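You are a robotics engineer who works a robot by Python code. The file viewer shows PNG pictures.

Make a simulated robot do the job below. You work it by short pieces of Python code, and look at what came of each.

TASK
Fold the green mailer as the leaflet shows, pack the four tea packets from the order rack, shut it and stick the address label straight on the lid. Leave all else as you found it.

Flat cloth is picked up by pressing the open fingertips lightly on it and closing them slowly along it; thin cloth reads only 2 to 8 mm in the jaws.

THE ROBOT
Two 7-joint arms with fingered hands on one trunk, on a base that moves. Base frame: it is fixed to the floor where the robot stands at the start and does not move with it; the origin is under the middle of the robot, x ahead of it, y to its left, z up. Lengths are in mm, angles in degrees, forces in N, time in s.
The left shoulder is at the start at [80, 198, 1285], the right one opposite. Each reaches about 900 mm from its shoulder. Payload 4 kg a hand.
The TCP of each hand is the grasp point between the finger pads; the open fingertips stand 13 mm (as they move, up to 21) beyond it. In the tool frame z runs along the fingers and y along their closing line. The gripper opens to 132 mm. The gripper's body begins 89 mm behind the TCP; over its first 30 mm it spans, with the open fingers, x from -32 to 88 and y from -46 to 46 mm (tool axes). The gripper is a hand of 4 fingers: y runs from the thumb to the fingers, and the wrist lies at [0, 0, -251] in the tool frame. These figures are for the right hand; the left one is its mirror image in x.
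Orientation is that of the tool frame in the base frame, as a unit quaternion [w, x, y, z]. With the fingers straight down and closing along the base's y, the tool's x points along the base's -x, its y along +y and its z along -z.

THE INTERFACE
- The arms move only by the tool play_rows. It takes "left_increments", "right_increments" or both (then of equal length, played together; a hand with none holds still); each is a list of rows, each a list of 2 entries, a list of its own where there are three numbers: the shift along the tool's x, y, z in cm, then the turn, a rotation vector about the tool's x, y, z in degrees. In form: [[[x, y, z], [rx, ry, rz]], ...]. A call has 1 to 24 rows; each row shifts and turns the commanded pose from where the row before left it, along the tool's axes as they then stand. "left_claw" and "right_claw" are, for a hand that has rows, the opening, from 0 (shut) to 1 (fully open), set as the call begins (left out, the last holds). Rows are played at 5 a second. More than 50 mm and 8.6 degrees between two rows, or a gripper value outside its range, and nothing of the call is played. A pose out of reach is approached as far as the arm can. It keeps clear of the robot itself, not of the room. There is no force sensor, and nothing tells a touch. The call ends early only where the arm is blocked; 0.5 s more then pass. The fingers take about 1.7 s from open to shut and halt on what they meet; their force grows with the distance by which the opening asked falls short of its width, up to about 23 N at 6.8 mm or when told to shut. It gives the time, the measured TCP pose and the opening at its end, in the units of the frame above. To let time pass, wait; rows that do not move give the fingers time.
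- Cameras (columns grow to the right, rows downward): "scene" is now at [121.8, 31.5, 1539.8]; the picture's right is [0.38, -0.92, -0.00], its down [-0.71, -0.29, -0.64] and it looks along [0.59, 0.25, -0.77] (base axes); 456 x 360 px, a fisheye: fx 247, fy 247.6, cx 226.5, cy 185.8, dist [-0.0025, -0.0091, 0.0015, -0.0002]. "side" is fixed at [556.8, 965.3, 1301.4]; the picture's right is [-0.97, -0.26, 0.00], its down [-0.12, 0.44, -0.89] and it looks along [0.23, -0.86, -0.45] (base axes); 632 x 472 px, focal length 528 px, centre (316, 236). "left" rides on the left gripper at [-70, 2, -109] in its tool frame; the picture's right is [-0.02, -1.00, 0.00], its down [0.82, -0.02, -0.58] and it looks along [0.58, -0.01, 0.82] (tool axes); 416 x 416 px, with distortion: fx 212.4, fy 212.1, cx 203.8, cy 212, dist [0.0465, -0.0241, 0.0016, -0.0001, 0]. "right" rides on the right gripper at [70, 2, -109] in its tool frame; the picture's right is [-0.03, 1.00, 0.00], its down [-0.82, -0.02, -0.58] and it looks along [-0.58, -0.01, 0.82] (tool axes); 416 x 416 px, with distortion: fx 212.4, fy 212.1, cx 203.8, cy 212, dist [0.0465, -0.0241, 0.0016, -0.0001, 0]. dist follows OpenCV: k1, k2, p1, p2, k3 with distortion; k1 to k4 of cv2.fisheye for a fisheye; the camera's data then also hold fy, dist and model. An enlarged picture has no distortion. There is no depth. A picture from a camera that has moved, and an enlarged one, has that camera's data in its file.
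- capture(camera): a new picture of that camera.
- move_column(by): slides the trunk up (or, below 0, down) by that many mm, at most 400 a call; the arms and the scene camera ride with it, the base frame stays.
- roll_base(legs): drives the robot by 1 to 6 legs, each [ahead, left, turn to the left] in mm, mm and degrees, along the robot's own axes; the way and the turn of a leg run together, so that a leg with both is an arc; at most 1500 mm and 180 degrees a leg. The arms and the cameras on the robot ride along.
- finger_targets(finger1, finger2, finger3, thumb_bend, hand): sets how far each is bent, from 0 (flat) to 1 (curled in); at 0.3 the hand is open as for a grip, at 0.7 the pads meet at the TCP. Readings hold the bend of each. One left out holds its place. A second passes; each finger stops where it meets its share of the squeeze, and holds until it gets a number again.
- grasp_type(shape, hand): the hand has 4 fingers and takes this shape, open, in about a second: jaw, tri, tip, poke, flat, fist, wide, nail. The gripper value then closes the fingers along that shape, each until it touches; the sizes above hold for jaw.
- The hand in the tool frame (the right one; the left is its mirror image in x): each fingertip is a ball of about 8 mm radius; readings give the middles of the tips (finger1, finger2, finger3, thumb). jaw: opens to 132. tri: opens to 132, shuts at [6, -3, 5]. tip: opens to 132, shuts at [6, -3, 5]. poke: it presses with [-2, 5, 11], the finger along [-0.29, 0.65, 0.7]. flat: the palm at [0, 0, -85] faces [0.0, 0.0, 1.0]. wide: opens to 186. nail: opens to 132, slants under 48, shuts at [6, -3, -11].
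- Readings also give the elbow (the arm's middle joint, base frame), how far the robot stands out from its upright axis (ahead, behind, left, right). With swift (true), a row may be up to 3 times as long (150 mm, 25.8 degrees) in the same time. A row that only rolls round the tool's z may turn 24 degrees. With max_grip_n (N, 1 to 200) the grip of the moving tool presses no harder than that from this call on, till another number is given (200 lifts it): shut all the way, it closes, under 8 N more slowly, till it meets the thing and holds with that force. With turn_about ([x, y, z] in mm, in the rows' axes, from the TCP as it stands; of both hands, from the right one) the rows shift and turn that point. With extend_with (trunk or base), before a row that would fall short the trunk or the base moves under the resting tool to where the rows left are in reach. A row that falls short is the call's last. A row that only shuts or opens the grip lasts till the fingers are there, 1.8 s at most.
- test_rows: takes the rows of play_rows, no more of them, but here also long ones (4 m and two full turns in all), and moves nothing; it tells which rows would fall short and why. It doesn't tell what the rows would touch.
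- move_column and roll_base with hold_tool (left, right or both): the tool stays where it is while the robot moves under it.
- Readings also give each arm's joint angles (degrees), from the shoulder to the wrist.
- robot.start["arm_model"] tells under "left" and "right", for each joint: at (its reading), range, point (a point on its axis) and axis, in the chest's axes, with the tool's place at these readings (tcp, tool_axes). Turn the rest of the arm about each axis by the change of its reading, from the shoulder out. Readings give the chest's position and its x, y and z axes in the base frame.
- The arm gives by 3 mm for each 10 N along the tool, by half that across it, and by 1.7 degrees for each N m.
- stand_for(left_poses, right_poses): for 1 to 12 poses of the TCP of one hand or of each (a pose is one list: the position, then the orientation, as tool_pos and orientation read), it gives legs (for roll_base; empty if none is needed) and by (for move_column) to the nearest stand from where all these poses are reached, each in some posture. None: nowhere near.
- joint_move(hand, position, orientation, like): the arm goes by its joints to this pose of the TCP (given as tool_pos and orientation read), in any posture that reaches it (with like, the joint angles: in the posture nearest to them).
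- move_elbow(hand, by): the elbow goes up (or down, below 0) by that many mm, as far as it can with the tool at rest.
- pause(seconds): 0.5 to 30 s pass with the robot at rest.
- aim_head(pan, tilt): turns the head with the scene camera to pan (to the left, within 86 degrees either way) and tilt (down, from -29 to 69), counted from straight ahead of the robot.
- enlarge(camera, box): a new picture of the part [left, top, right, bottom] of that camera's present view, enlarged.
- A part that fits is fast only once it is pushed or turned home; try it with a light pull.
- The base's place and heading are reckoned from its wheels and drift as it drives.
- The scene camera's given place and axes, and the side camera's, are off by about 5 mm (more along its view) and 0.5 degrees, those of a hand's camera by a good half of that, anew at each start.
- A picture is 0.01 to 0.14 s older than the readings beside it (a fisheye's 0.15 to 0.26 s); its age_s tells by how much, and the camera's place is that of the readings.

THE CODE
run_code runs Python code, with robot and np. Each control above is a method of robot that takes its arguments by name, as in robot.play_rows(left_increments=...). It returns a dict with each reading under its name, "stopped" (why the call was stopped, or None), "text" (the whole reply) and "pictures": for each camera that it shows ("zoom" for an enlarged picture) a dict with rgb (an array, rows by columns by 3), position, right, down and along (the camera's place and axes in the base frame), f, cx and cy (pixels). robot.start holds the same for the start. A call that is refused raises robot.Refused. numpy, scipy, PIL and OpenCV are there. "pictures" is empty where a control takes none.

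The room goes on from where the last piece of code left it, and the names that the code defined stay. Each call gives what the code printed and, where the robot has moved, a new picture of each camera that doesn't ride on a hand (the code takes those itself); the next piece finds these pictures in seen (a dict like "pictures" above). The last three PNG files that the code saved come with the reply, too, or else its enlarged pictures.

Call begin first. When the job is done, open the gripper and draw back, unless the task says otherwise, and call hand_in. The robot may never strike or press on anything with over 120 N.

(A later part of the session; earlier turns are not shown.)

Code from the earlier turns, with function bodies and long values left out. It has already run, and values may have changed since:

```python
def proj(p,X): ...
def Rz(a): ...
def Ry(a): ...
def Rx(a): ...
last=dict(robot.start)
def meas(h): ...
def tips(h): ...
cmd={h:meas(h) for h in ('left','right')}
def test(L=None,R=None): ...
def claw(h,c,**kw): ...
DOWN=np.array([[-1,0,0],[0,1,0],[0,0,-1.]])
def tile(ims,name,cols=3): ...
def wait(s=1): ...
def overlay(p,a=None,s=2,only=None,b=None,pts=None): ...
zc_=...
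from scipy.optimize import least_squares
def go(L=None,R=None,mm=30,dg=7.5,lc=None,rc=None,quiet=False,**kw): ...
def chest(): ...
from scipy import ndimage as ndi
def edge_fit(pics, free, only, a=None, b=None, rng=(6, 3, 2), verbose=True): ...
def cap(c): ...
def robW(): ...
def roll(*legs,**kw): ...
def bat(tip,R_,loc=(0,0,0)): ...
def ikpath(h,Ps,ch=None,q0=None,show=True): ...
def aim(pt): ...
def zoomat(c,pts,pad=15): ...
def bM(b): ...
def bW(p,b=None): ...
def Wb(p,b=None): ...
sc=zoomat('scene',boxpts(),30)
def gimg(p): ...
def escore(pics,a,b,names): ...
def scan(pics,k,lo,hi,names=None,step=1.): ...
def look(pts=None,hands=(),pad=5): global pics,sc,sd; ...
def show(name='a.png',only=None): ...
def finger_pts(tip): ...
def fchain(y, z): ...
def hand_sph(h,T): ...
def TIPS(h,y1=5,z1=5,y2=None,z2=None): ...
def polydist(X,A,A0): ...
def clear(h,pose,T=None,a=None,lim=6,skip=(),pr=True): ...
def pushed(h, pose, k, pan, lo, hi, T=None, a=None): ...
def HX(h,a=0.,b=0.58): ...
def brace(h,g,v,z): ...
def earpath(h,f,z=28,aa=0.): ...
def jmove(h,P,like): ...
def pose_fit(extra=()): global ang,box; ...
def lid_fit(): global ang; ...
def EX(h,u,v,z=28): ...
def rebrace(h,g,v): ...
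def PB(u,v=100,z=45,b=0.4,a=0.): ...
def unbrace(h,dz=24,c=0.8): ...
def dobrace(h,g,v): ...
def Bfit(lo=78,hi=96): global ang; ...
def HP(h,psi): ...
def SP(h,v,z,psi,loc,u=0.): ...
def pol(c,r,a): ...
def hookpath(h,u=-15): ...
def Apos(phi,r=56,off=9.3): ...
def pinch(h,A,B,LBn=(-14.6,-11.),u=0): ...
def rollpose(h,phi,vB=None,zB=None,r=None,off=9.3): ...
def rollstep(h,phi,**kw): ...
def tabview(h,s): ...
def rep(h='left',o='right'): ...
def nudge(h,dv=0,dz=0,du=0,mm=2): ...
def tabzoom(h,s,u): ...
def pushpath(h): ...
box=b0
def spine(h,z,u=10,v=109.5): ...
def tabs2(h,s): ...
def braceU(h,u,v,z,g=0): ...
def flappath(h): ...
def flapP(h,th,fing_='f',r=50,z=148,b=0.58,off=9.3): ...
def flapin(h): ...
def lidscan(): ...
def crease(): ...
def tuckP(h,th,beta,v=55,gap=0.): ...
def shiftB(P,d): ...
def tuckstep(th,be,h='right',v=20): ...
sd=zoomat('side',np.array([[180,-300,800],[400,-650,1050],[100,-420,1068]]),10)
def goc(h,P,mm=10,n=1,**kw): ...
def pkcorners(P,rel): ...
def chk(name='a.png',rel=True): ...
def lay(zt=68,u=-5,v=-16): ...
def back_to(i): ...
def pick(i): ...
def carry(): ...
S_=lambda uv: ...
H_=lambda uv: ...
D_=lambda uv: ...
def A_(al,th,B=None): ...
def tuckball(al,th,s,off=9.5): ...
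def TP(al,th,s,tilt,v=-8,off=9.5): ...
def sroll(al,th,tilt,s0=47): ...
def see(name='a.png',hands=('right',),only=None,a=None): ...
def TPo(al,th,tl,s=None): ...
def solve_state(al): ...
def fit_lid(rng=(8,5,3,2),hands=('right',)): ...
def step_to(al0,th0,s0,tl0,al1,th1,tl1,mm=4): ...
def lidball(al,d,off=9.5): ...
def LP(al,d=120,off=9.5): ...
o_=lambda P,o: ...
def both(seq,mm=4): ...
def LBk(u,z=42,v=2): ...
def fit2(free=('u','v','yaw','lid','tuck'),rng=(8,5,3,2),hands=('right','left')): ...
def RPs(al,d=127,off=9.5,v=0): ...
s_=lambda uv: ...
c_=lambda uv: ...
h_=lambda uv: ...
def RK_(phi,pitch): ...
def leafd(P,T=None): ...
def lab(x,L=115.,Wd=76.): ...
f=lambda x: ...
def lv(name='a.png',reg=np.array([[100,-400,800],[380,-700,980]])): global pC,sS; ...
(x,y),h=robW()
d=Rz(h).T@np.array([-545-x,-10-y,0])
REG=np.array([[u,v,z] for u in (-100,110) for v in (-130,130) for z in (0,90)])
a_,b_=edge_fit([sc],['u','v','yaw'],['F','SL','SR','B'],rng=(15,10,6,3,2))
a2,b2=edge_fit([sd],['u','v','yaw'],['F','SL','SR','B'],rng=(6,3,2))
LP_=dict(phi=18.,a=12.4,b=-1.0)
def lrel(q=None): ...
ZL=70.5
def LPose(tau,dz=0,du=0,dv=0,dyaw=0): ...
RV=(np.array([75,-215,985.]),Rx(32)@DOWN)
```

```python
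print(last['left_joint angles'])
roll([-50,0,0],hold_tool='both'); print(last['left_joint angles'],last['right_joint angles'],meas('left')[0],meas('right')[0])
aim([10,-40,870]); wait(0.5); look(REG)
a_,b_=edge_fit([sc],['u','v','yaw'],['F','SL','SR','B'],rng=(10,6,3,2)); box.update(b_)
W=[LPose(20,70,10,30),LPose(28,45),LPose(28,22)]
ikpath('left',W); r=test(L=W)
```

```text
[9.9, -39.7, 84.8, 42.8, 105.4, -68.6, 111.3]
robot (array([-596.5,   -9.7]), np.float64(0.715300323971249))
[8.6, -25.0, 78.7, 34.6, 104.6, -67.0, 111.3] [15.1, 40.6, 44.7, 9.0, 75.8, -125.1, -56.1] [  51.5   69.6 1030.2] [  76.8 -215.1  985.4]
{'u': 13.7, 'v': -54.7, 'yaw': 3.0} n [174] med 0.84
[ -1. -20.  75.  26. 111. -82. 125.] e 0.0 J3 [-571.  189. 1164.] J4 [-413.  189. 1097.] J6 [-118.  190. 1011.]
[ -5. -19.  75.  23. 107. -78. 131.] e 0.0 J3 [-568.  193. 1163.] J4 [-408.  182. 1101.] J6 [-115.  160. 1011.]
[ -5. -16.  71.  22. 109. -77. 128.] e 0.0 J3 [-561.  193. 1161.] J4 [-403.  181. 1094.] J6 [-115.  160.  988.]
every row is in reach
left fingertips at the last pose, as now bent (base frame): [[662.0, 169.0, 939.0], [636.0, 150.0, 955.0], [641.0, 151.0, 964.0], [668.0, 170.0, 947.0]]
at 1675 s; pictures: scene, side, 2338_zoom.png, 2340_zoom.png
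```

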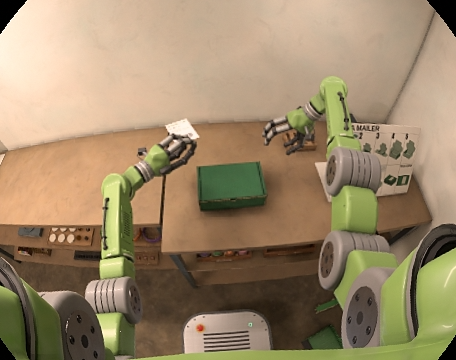

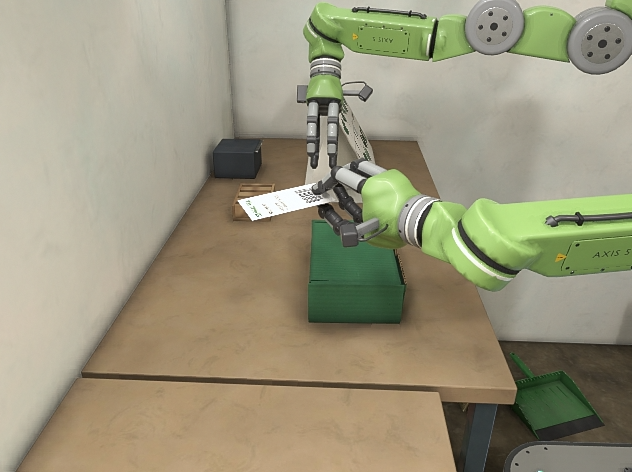

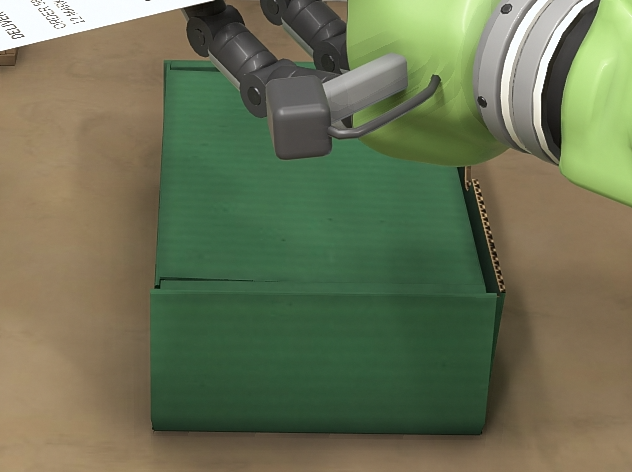

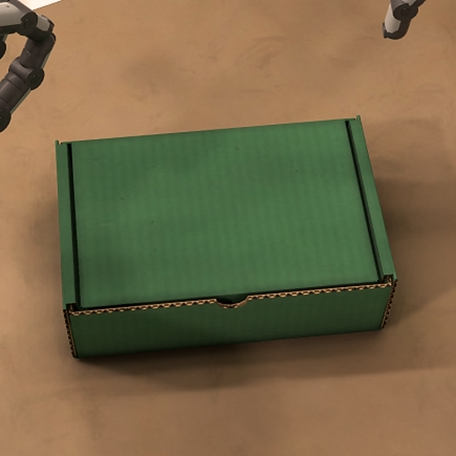

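```python
go(L=W[:2],mm=14,dg=4,quiet=True); goc('left',LPose(28,22),mm=6); wait(0.8)
def labpts(): p,R_=meas('left'); return p+lrel()@R_.T
def lsee(pts=None,name='a.png',pad=8):
    global zs_,zc_,zr_,pr_
    pts=labpts() if pts is None else pts; reg=bW(np.array([[u,v,z] for u in (-80,80) for v in (-70,40) for z in (70,140)]))
    zs_=zoomat('side',reg,2); zc_=zoomat('scene',reg,2); pr_=cap('right'); zr_=zoomat('right',pts,25)
    tile([overlay(p,s=1.5,only=['lid'],pts=pts) for p in (zs_,zc_,zr_,pr_)],name,2)
lsee()
```

```text
left at [-33.2 -73.8 952. ] resid [0.7 1.2 0.1]
at 1681 s; pictures: scene, side, a.png
```

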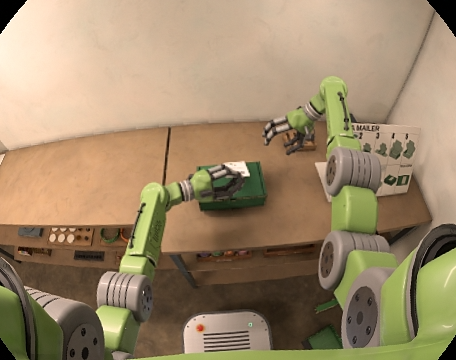

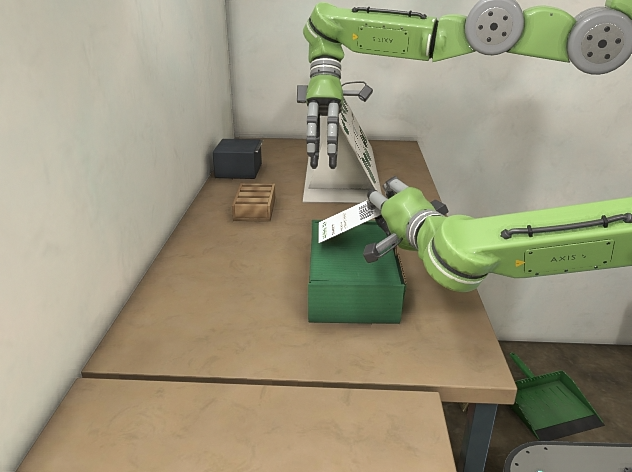

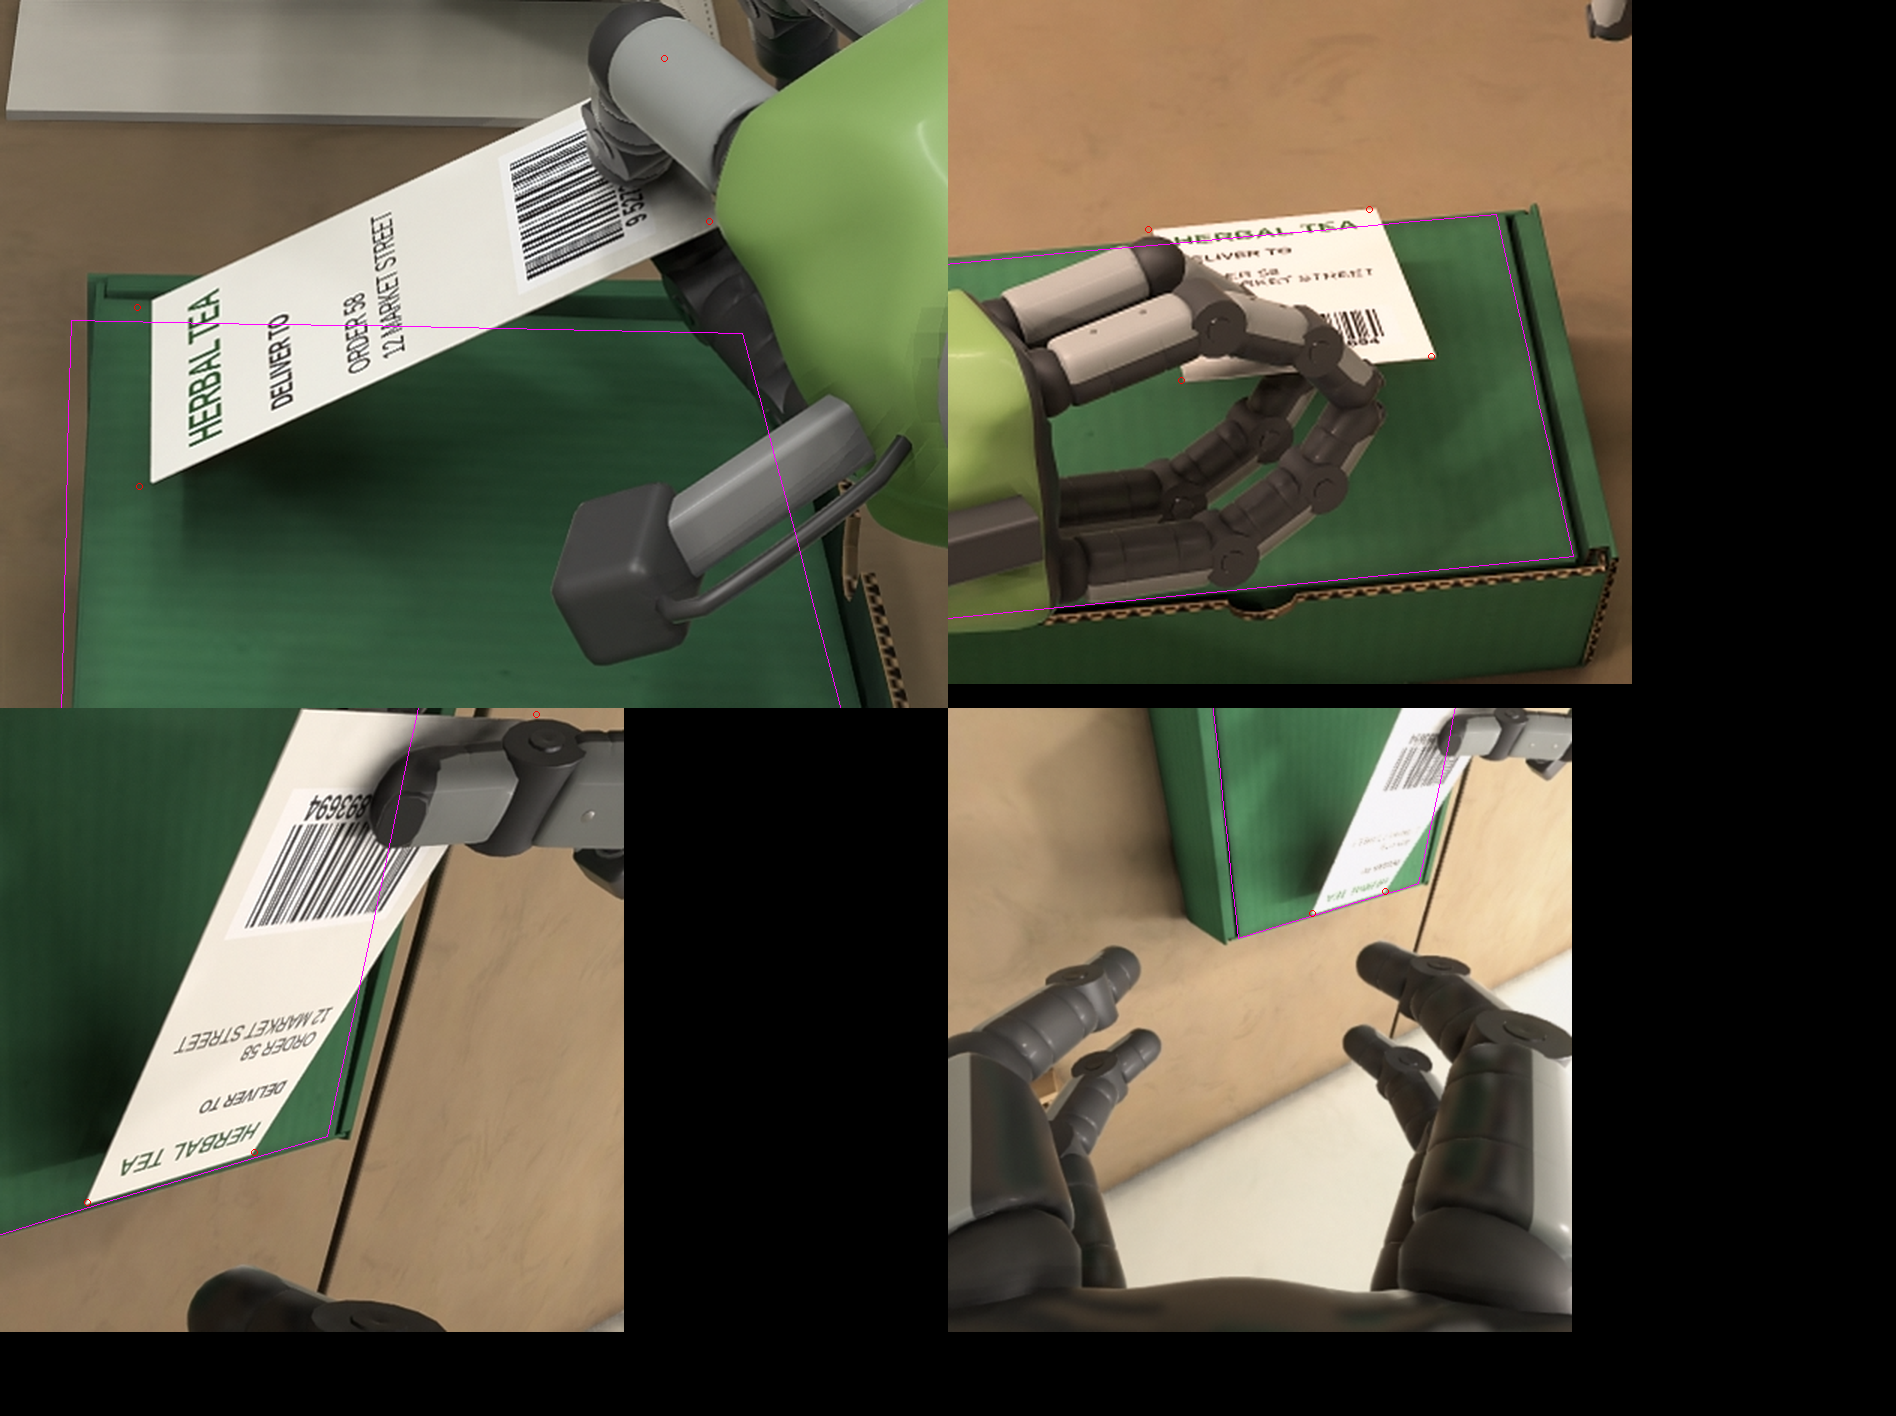

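```python
go(R=[(np.array([35,-200,985.]),Rx(32)@DOWN)],mm=15,quiet=True)
offL=cmd['left'][0]-meas('left')[0]; print(offL)
go(L=[o_(LPose(28,6,0,-0.5),offL)],mm=5,quiet=True)
e=LPose(28,6,0,-0.5)[0]-meas('left')[0]; offL=offL+e; print(e)
go(L=[o_(LPose(28,0.5,0,-0.5),offL)],mm=2,quiet=True); wait(0.6)
print(Wb(labpts())); clear('left',meas('left'),lim=15)
lsee()
```

```text
[ 2.4 -4.1 -0.7]
[-0.1 -0.2  2. ]
[[-42.2  17.9 125.1]
 [ 59.4  18.3  71.3]
 [ 59.7 -57.7  71.2]
 [-42.  -58.1 125. ]]
  F 13.4 f1prox [-78.  22.  70.] [-0.6  0.  -0.8]; lid 10.7 f1prox [-62.  22.  67.] [ 0.  0. -1.]; tuck 11.6 f1prox [-68.  22.  67.] [-0.3  0.  -1. ]
at 1686 s; pictures: scene, side, a.png
```

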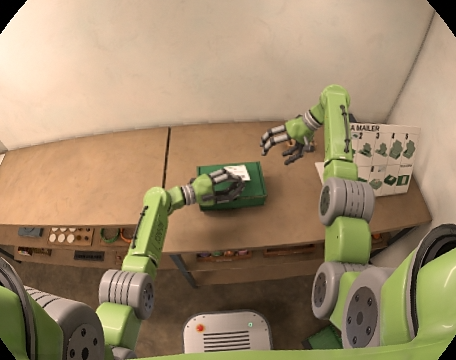

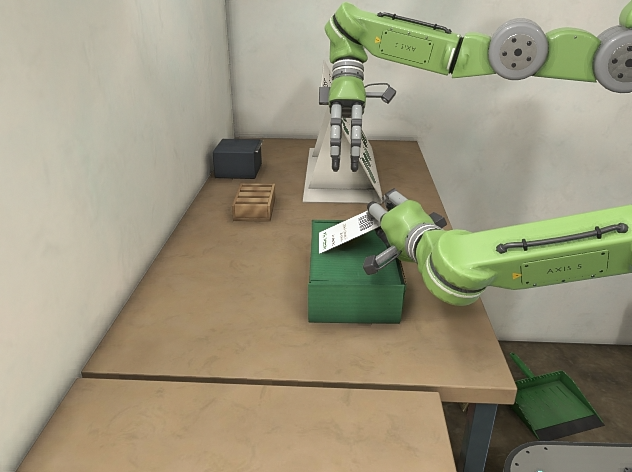

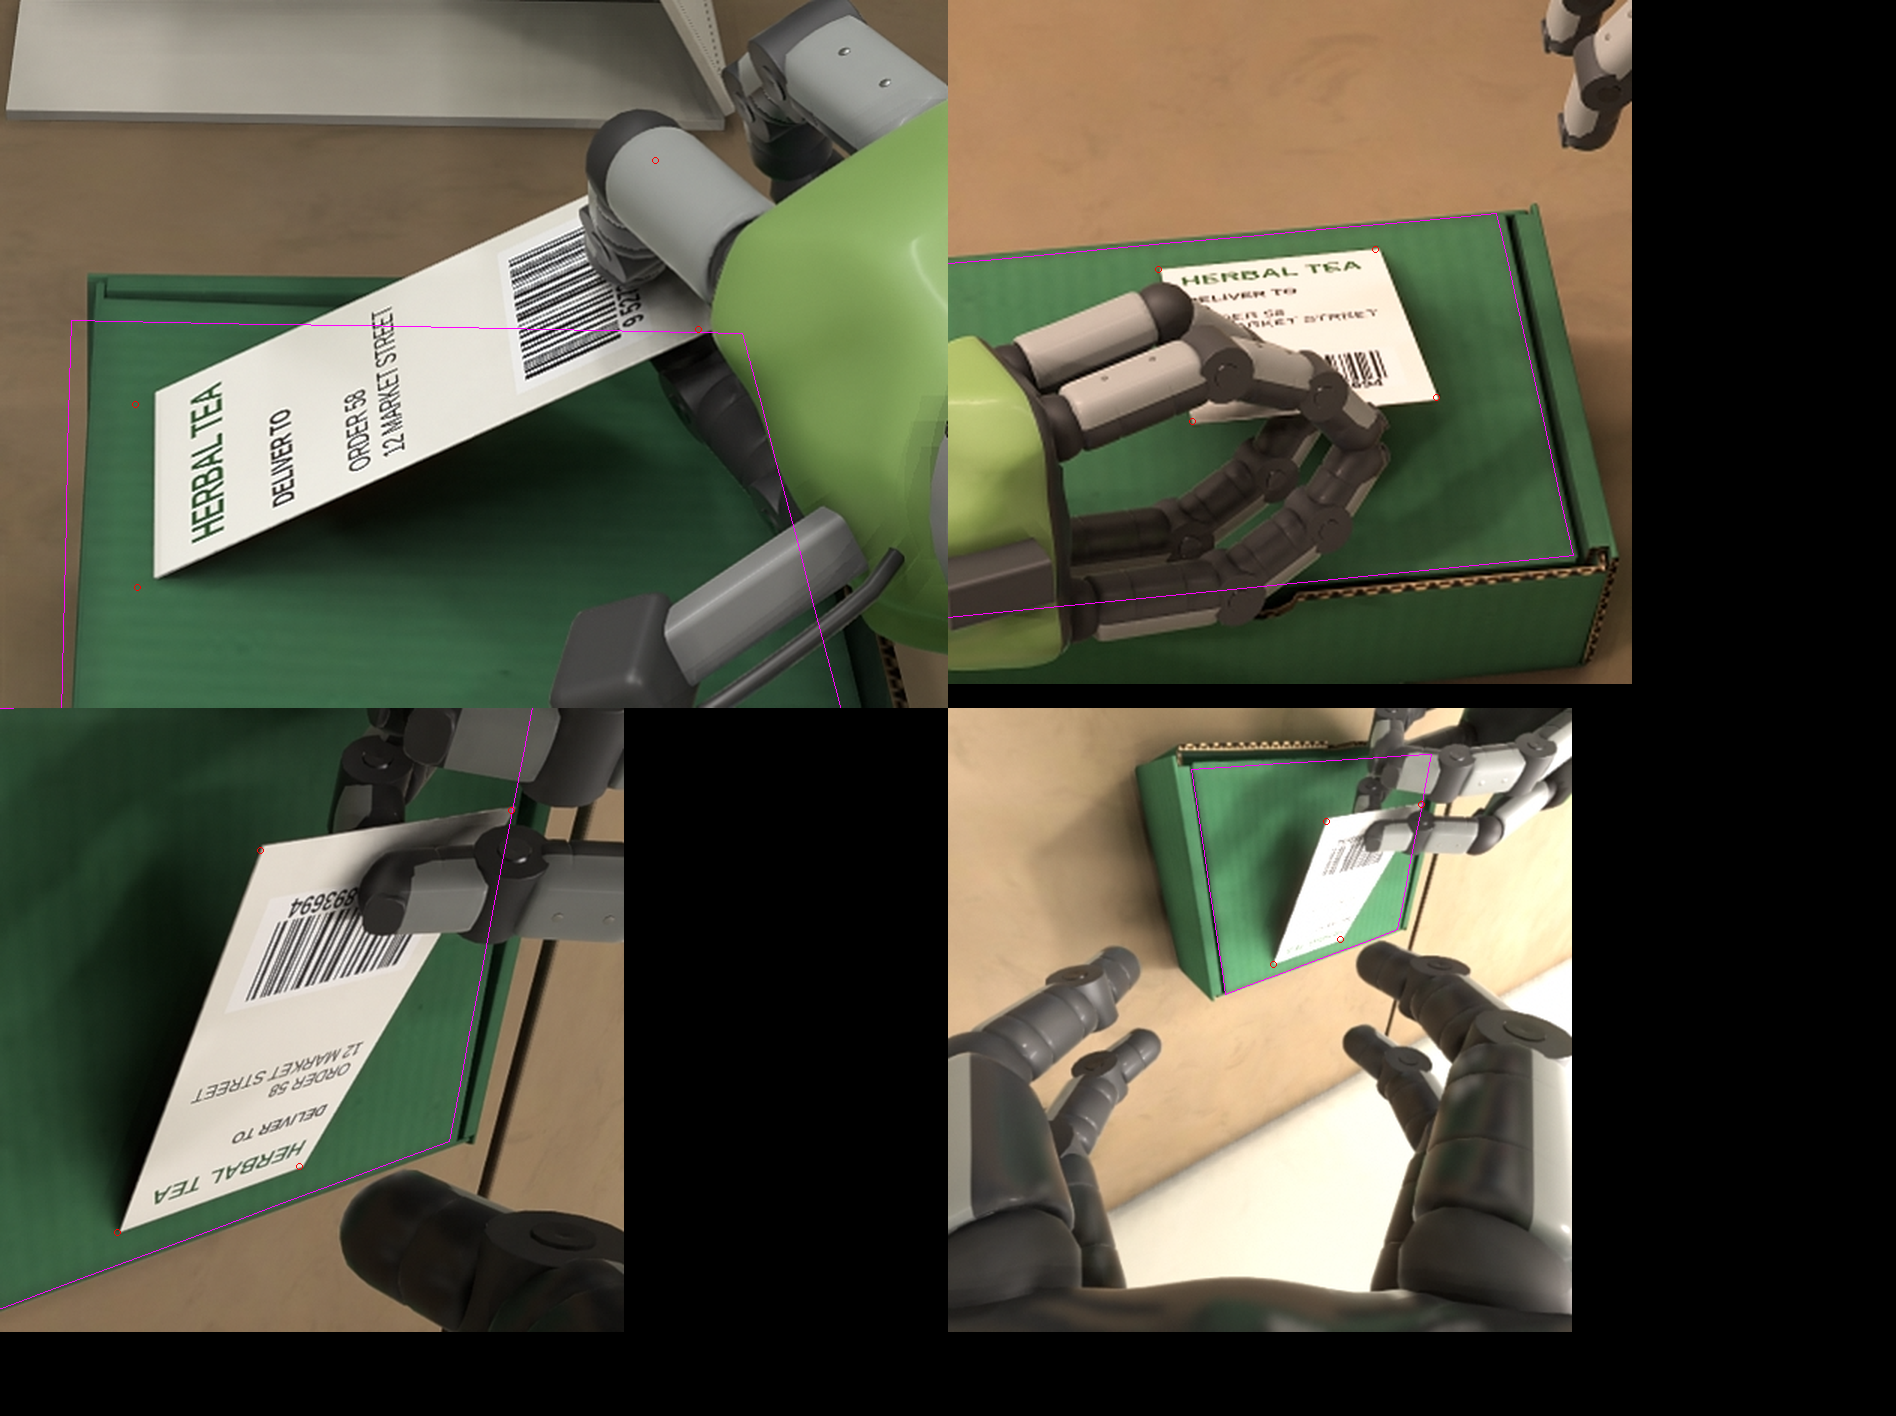

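```python
RH=Ry(28)@RK_(18,0)
def dang(y): P=fchain(y,5); return np.arctan2(P[2][0]-P[3][0],P[3][1]-P[2][1])
def LowP(y,tau,dv=0,du=0):
    d=102.6+8*np.radians(28-tau); t=np.radians(tau); roll_=8*(dang(8)-dang(y))
    c=np.array([59.3+du,-18.7+dv,72])+d*np.array([-np.cos(t),0,np.sin(t)])+8.2*np.array([-np.sin(t),0,-np.cos(t)])-roll_*(RH@[0,0,1])*[1,1,0]
    return bat(c,RH,[-18,y,5]),c
plan_=[]
for y in (8,13,21,31,41,51,61,69,74):
    for tau in np.arange(28,7,-0.5):
        P,c=LowP(y,tau); o=clear('left',P,TIPS('left',y),lim=30,pr=False); m=min((v[0] for k,v in o.items()),default=30)
        if m<5.5: break
        best=(y,tau,c,P,min(o.items(),key=lambda kv:kv[1][0]) if o else None)
    plan_.append(best); print(best[0],best[1],best[2],Wb(best[3][0]),best[4][0],best[4][1][:2])
print(Wb(meas('left')[0]),Wb(tips('left')))
```

```text
8 24.5 [-37.9 -18.7 107.3] [-50.6 -19.5 123.1] lid (5.5, 'f1prox')
13 24.0 [-38.3 -18.6 106.5] [-48.7 -19.4 126.7] lid (6.0, 'f1prox')
21 22.5 [-39.5 -18.3 104. ] [-46.1 -19.1 131.3] lid (6.2, 'f1prox')
31 20.0 [-41.3 -17.6  99.8] [-43.2 -18.5 135.9] lid (6.3, 'f1prox')
41 16.5 [-43.5 -16.8  93.7] [-40.7 -17.6 138.7] lid (5.5, 'f1prox')
51 15.0 [-44.6 -15.6  91.1] [-37.1 -16.4 144.9] lid (5.5, 'f1mid')
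61 13.5 [-45.6 -14.2  88.5] [-33.5 -15.1 151.1] lid (6.2, 'f1mid')
69 11.5 [-46.8 -12.9  84.9] [-30.9 -13.7 154.6] lid (6.0, 'f1mid')
74 10.0 [-47.6 -12.   82.2] [-29.3 -12.8 156.3] lid (5.7, 'f1distTIP')
[-47.6 -20.  128. ] [[-34.1 -18.  113.9]
 [-63.6 -28.4 130.8]
 [-58.5 -29.6 141.4]
 [-28.9 -19.1 123.6]]
at 1686 s; pictures: none, as the robot has not moved
```

```python
offL=cmd['left'][0]-meas('left')[0]; print(offL)
cl=lambda y:(2*(y-8))/132
claw('left',cl(13),max_grip_n=200); wait(0.8); print(last['left_fingertips'],Wb(tips('left'))[0])
def lower(steps):
    global offL
    for y,tau in steps:
        P,c=LowP(y,tau)
        go(L=[o_(P,offL)],mm=4,quiet=True); claw('left',cl(y)); wait(0.5)
        e=P[0]-meas('left')[0]; offL=offL+0.5*e
        print(y,tau,'ball',Wb(tips('left'))[0],'want',c,'y',last['left_fingertips'][0])
def labat(tau,du=0,dv=0):
    t=np.radians(tau); F=np.array([59.3+du,-18.7+dv,72]); e=np.array([-np.cos(t),0,np.sin(t)])
    return bW(np.array([F+115*e+[0,38,0],F+[0,38,0],F+[0,-38,0],F+115*e+[0,-38,0]]))
lower([(21,23),(31,20.5),(41,17.5)])
lsee(labat(17.5))
```

```text
[ 1.2 -2.7  1.2]
[[-17.5, 14.1, 4.8], [17.9, 12.6, 5.1], [17.9, -13.0, 5.9], [-17.9, -12.5, 6.1]] [-38.2 -19.1 107.1]
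21 23 ball [-39.  -16.7 108. ] want [-39.1 -18.3 104.8] y [-18.1, 19.9, 4.5]
31 20.5 ball [-41.6 -17.3  99.8] want [-41.  -17.6 100.6] y [-18.7, 31.0, 4.5]
41 17.5 ball [-42.7 -15.9  95.2] want [-43.  -16.8  95.5] y [-17.8, 40.0, 4.5]
at 1694 s; pictures: scene, side, a.png
```

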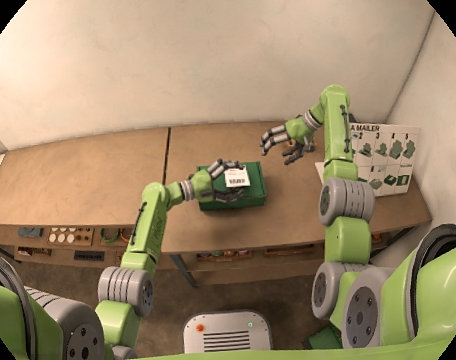

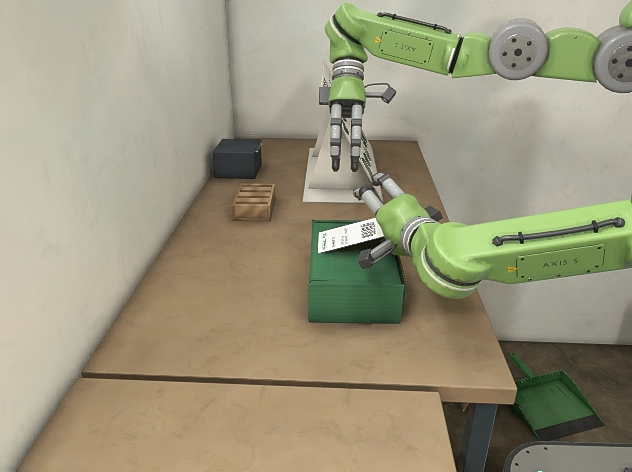

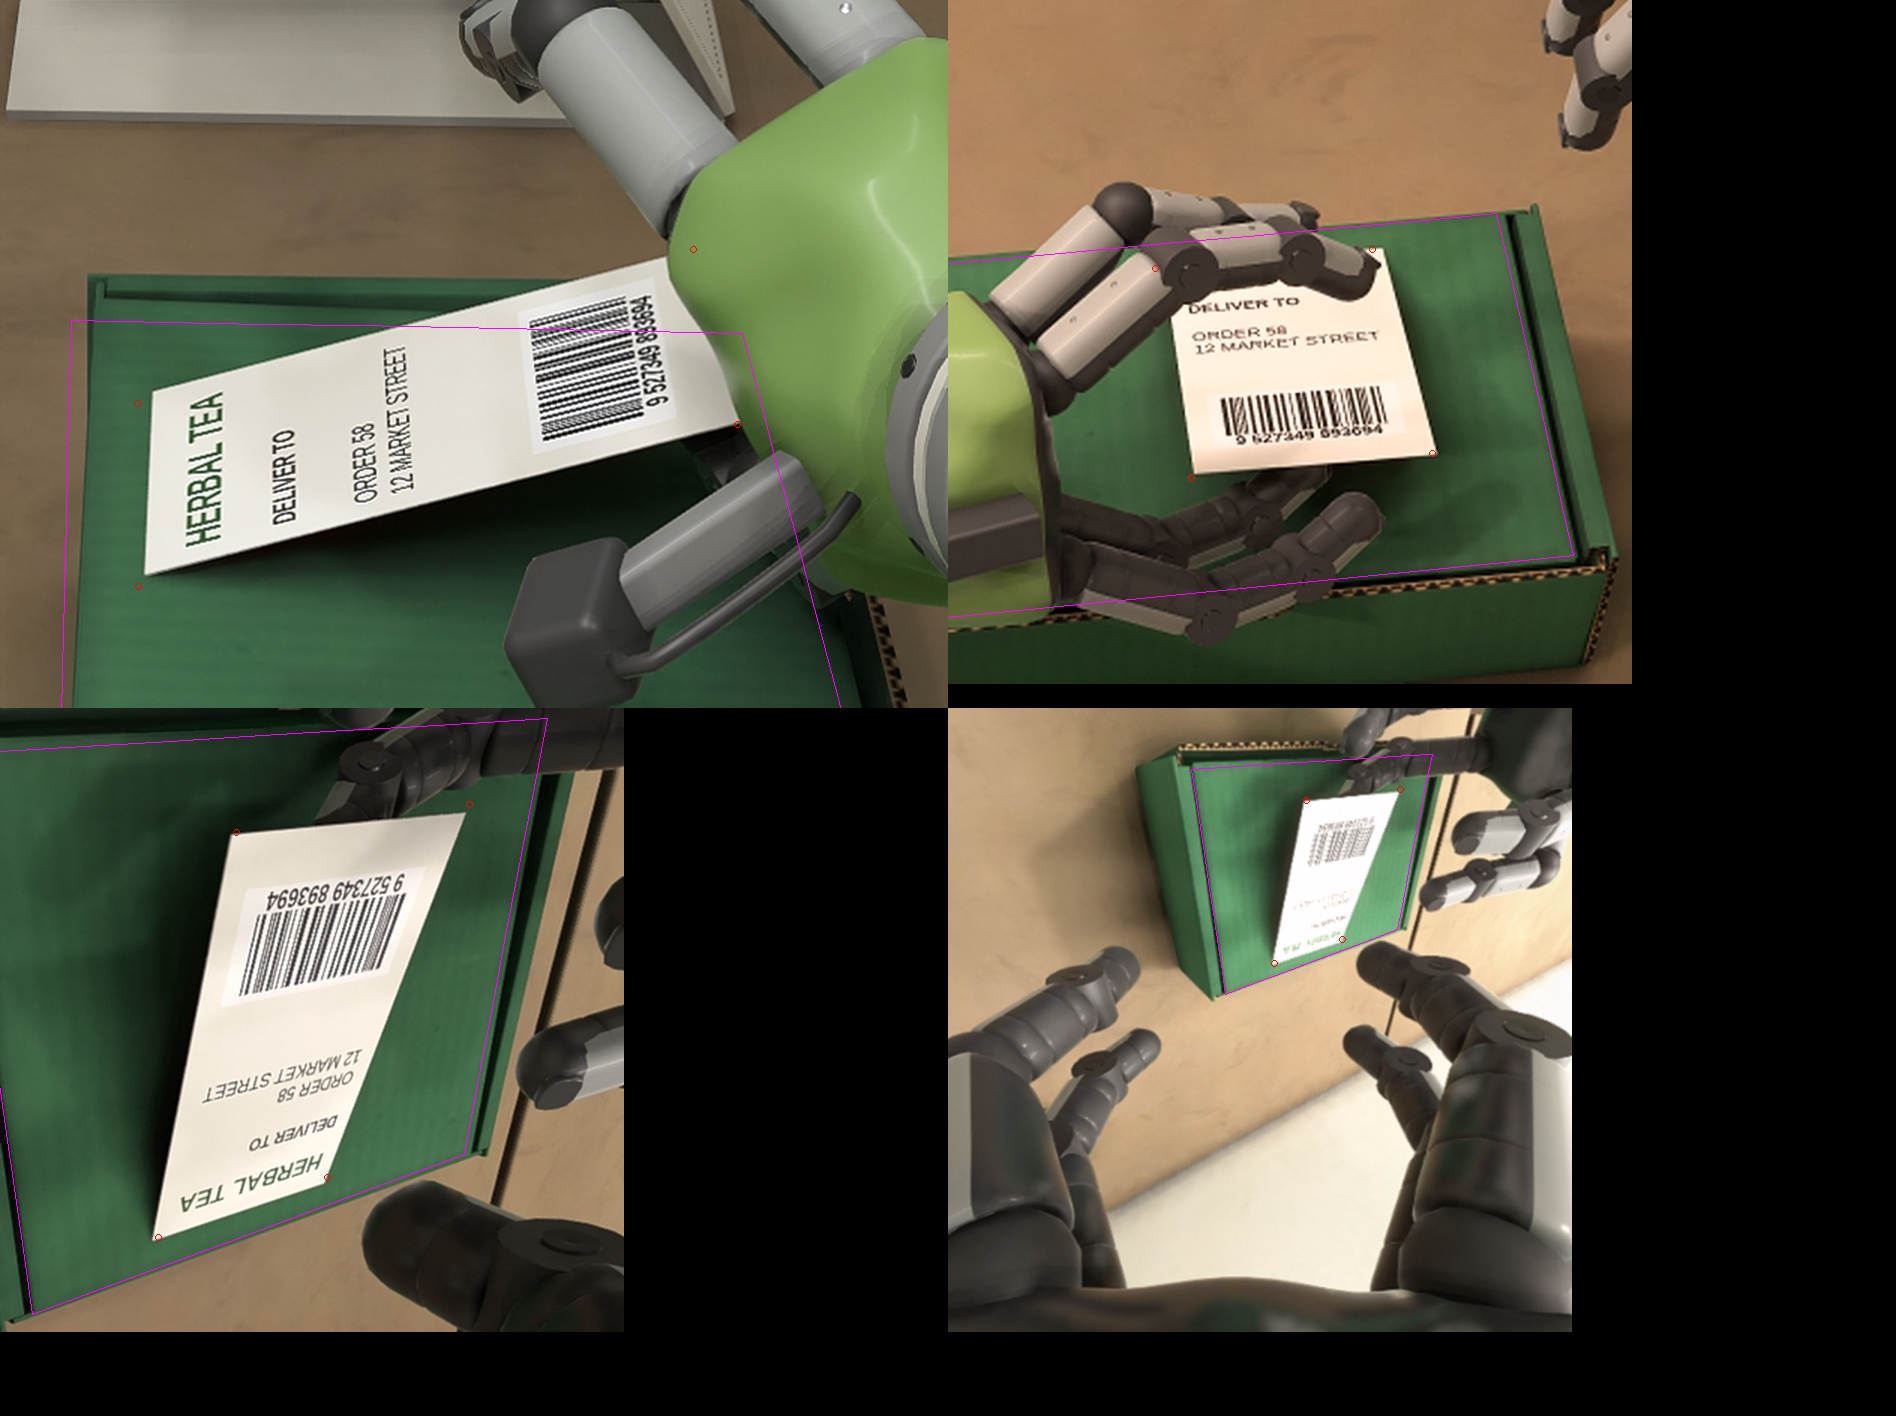

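```python
def labm(x):
    t=np.radians(x[3]); e=Rz(x[2])@np.array([-np.cos(t),0,np.sin(t)]); w=Rz(x[2])@np.array([0,38.,0]); F=np.array([x[0],x[1],72.3])
    return bW(np.array([F+115*e+w,F+w,F-w,F+115*e-w]))
def labfit(ps,x0,fix_tau=False):
    x=np.array(x0,float)
    for rg in (12,7,4):
        M=[]
        for p in ps:
            g=ndi.gaussian_filter(p['rgb'][...,0].astype(np.float32),0.7); f=p['rgb'].astype(np.float32); gr=ndi.gaussian_filter((f[...,1]-f[...,0])/(f[...,1]+f[...,0]+20),0.7)
            C=proj(p,labm(x)); cen=C.mean(0); rows=[]
            for i in range(4):
                a,b=C[i],C[(i+1)%4]; d=(b-a)/np.linalg.norm(b-a); n=np.array([-d[1],d[0]]); n*=np.sign(n@((a+b)/2-cen))
                for t in np.linspace(0.06,0.94,22):
                    s=np.linspace(-rg,rg,8*rg+1); S=a+t*(b-a)+s[:,None]*n
                    if S.min()<0 or S[:,0].max()>g.shape[1]-1 or S[:,1].max()>g.shape[0]-1: continue
                    v=ndi.map_coordinates(g,[S[:,1],S[:,0]],order=1); go_=ndi.map_coordinates(gr,[S[-1:,1],S[-1:,0]],order=1)[0]
                    if v.max()>150 and v[-1]<0.55*v.max() and go_>0.1:
                        k=np.where(v>(v.max()+v[-1])/2)[0][-1]; rows.append((i,S[k],n))
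            M.append(rows)
        def res(y):
            r=[]
            for p,rows in zip(ps,M):
                C=proj(p,labm(y))
                for i,q,n in rows:
                    a,b=C[i],C[(i+1)%4]; d=(b-a)/np.linalg.norm(b-a); r.append((q-a)@np.array([-d[1],d[0]]))
            return np.r_[r,(y[3]-x0[3])*(100 if fix_tau else 0.01)]
        s_=least_squares(res,x,loss='cauchy',f_scale=1.0); x=s_.x
    print('far edge u,v %.1f %.1f yaw %.2f tilt %.1f'%tuple(x),'n',[len(m) for m in M],'med',round(float(np.median(np.abs(s_.fun))),2)); return x
labfit([zr_],[59.3,-18.7,0,17.5]); labfit([zc_],[59.3,-18.7,0,17.5],True)
def lower2(steps,dv):
    global offL
    for y,tau in steps:
        P,c=LowP(y,tau,dv)
        go(L=[o_(P,offL)],mm=4,quiet=True); claw('left',cl(y)); wait(0.5)
        e=P[0]-meas('left')[0]; offL=offL+0.5*e
        print(y,tau,'ball',Wb(tips('left'))[0],'want',c,'y',last['left_fingertips'][0])
lower2([(51,15.5),(61,13.8),(69,12),(74,10.5)],-1.5)
lsee(labat(10.5)); clear('left',meas('left'),lim=10)
xL=labfit([zr_],[59.3,-18.7,0,10.5]); labfit([zc_],[59.3,-18.7,0,xL[3]],True)
```

```text
far edge u,v 60.0 -21.5 yaw -0.89 tilt 17.5 n [62] med 0.27
far edge u,v 59.7 -21.7 yaw -1.06 tilt 17.5 n [33] med 0.36
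51 15.5 ball [-44.2 -17.8  92.5] want [-44.3 -17.1  92. ] y [-17.2, 51.0, 5.4]
61 13.8 ball [-45.4 -15.3  89. ] want [-45.5 -15.7  89. ] y [-18.0, 61.2, 6.0]
69 12 ball [-46.9 -15.1  86.1] want [-46.6 -14.4  85.8] y [-18.2, 69.0, 5.2]
74 10.5 ball [-47.1 -13.7  81.6] want [-47.4 -13.5  83.1] y [-17.4, 74.1, 5.2]
  lid 5.2 f1distTIP [-47. -14.  67.] [ 0. -0. -1.]
far edge u,v 68.9 -22.7 yaw -8.73 tilt 9.3 n [41] med 0.14
far edge u,v 69.2 -22.7 yaw -8.48 tilt 9.3 n [47] med 0.42
at 1702 s; pictures: scene, side, a.png
```

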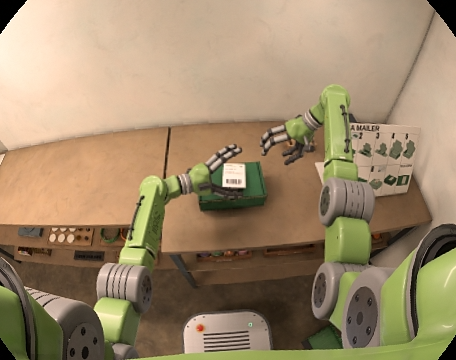

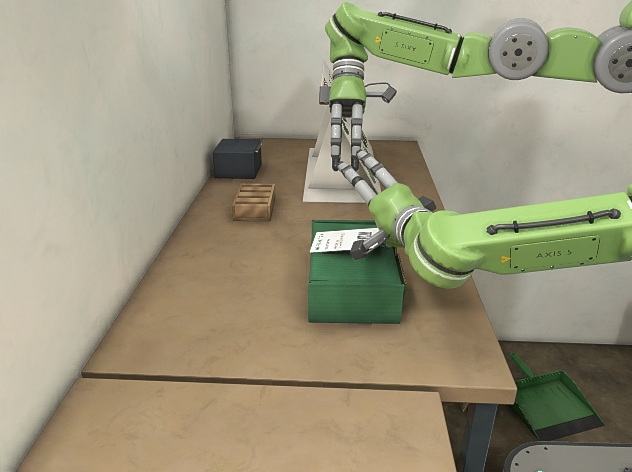

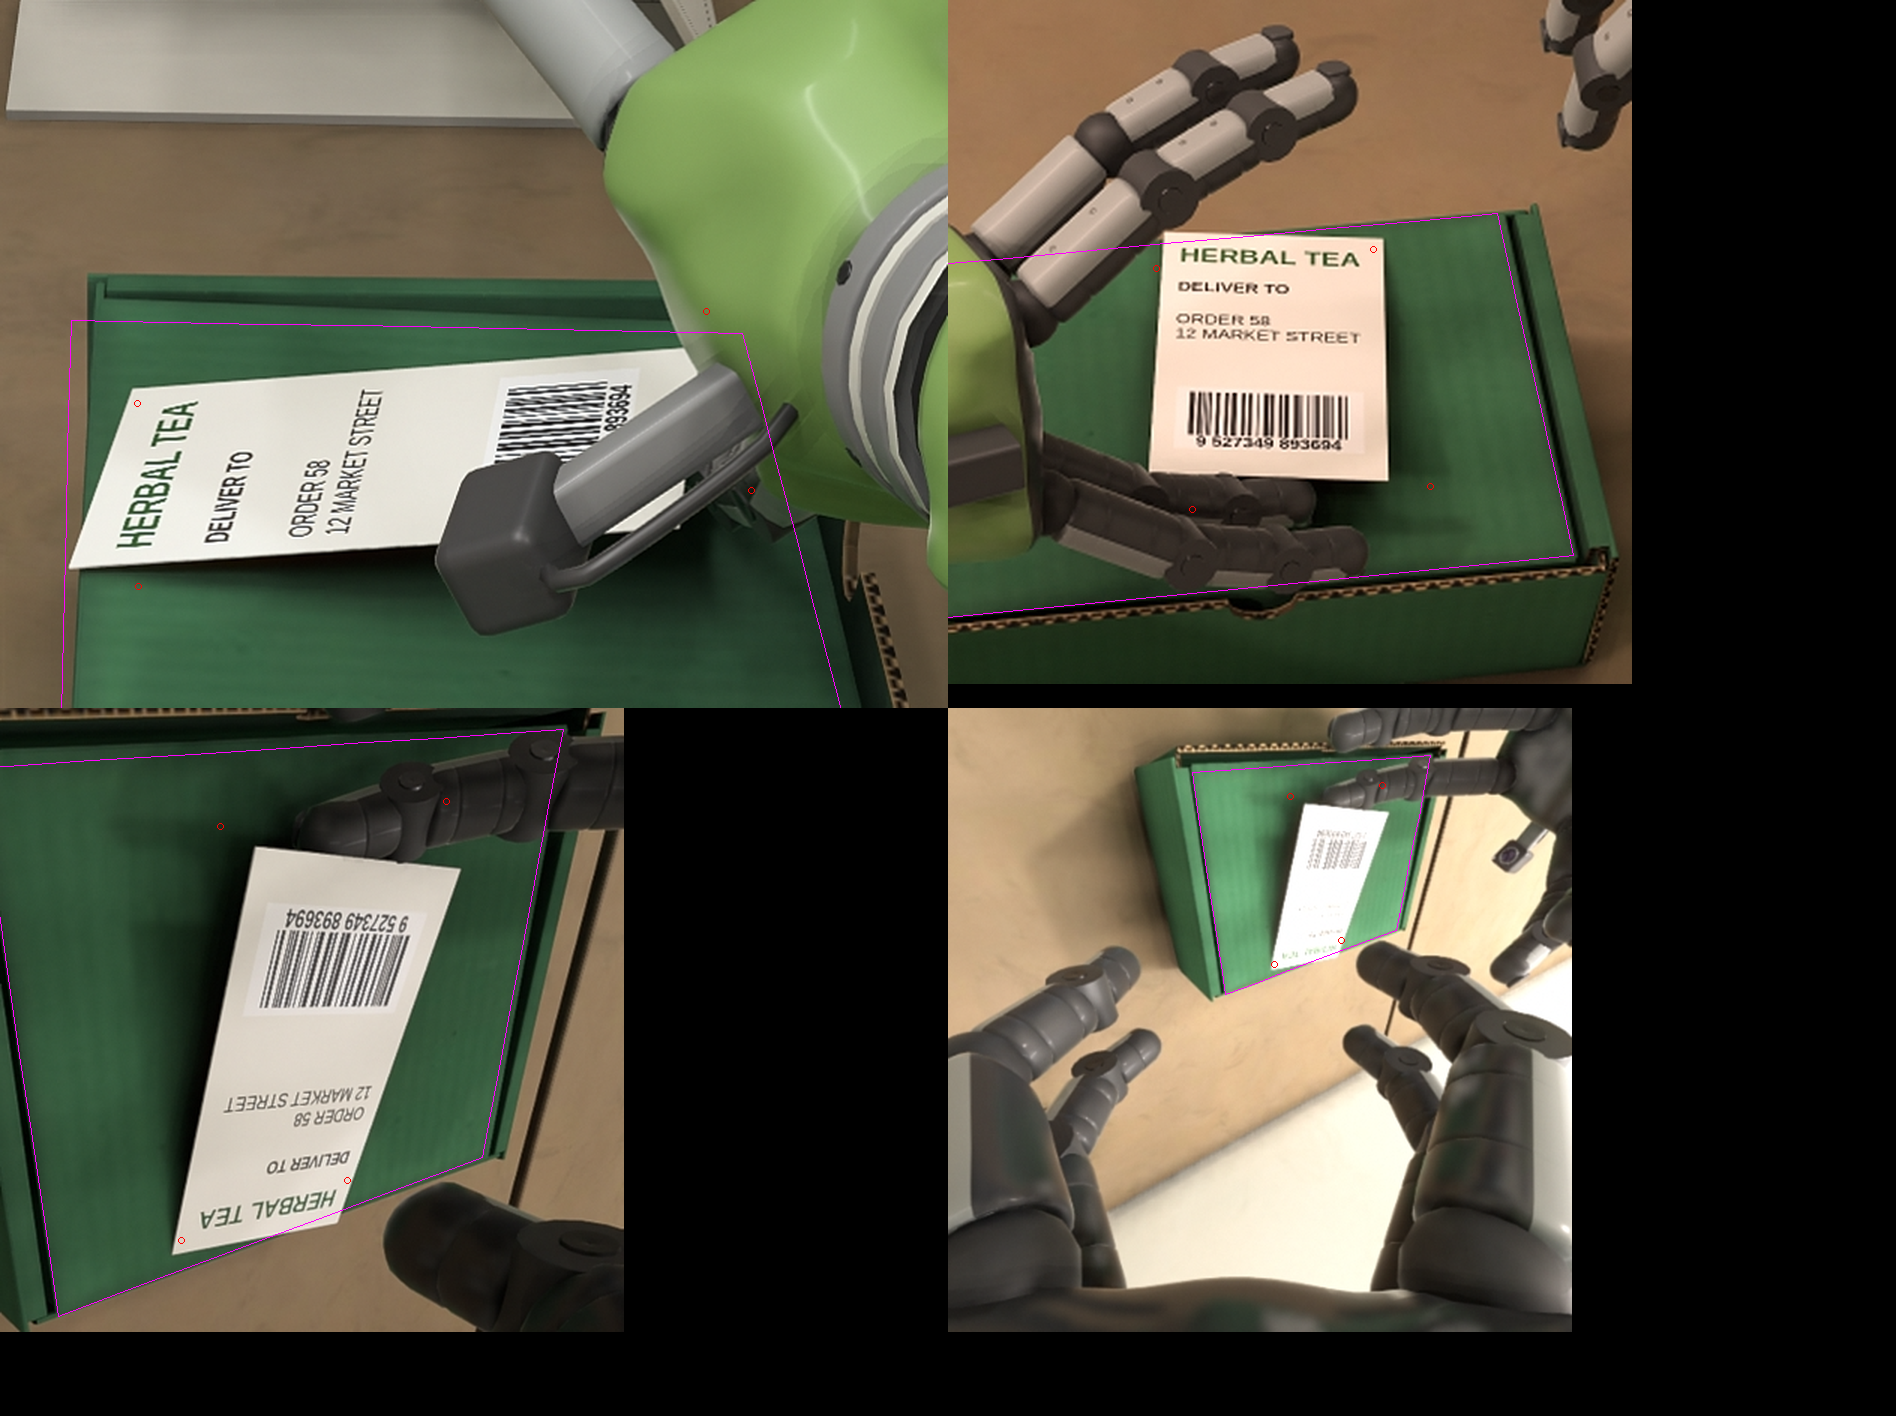

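```python
def lstate(x0,show=True):
    global xL
    lsee(labm(x0)); xL=labfit([zr_],x0); xc=labfit([zc_],xL,True)
    C=Wb(labm(xL)); b=Wb(tips('left'))[0]; e=(C[0]-C[1])/115; w=(C[1]-C[2])/76; m=(C[0]+C[3])/2; n=np.cross(w,e)
    print('ball',b,'inside near edge by %.1f, left of centre %.1f, below plane %.1f'%((m-b)@e,(b-m)@w,(m-b)@n))
    zz=zoomat('right',bW(b+np.array([[-25,-25,0],[25,45,20],[25,-25,0],[-25,45,20]])),4)
    tile([overlay(p,s=1.4,only=['lid'],pts=labm(xL)) for p in (zs_,zc_,zr_,zz)],'a.png',2)
lstate(xL)
claw('left',cl(68)); wait(0.6); claw('left',cl(62)); wait(0.6)
lstate(xL+[2,0,0,5])
```

```text
far edge u,v 68.9 -22.7 yaw -8.72 tilt 9.3 n [42] med 0.16
far edge u,v 69.2 -22.7 yaw -8.49 tilt 9.3 n [49] med 0.43
ball [-47.1 -13.7  81.6] inside near edge by -1.1, left of centre -8.6, below plane 9.6
far edge u,v 28518.5 -3055.2 yaw -6.08 tilt 14.3 n [0] med 0.0
far edge u,v 28518.5 -3055.2 yaw -6.08 tilt 14.3 n [0] med 0.0
ball [-40.1 -13.2  93.3] inside near edge by -27719.9, left of centre -1.1, below plane 7076.1
at 1706 s; pictures: scene, side, a.png
```

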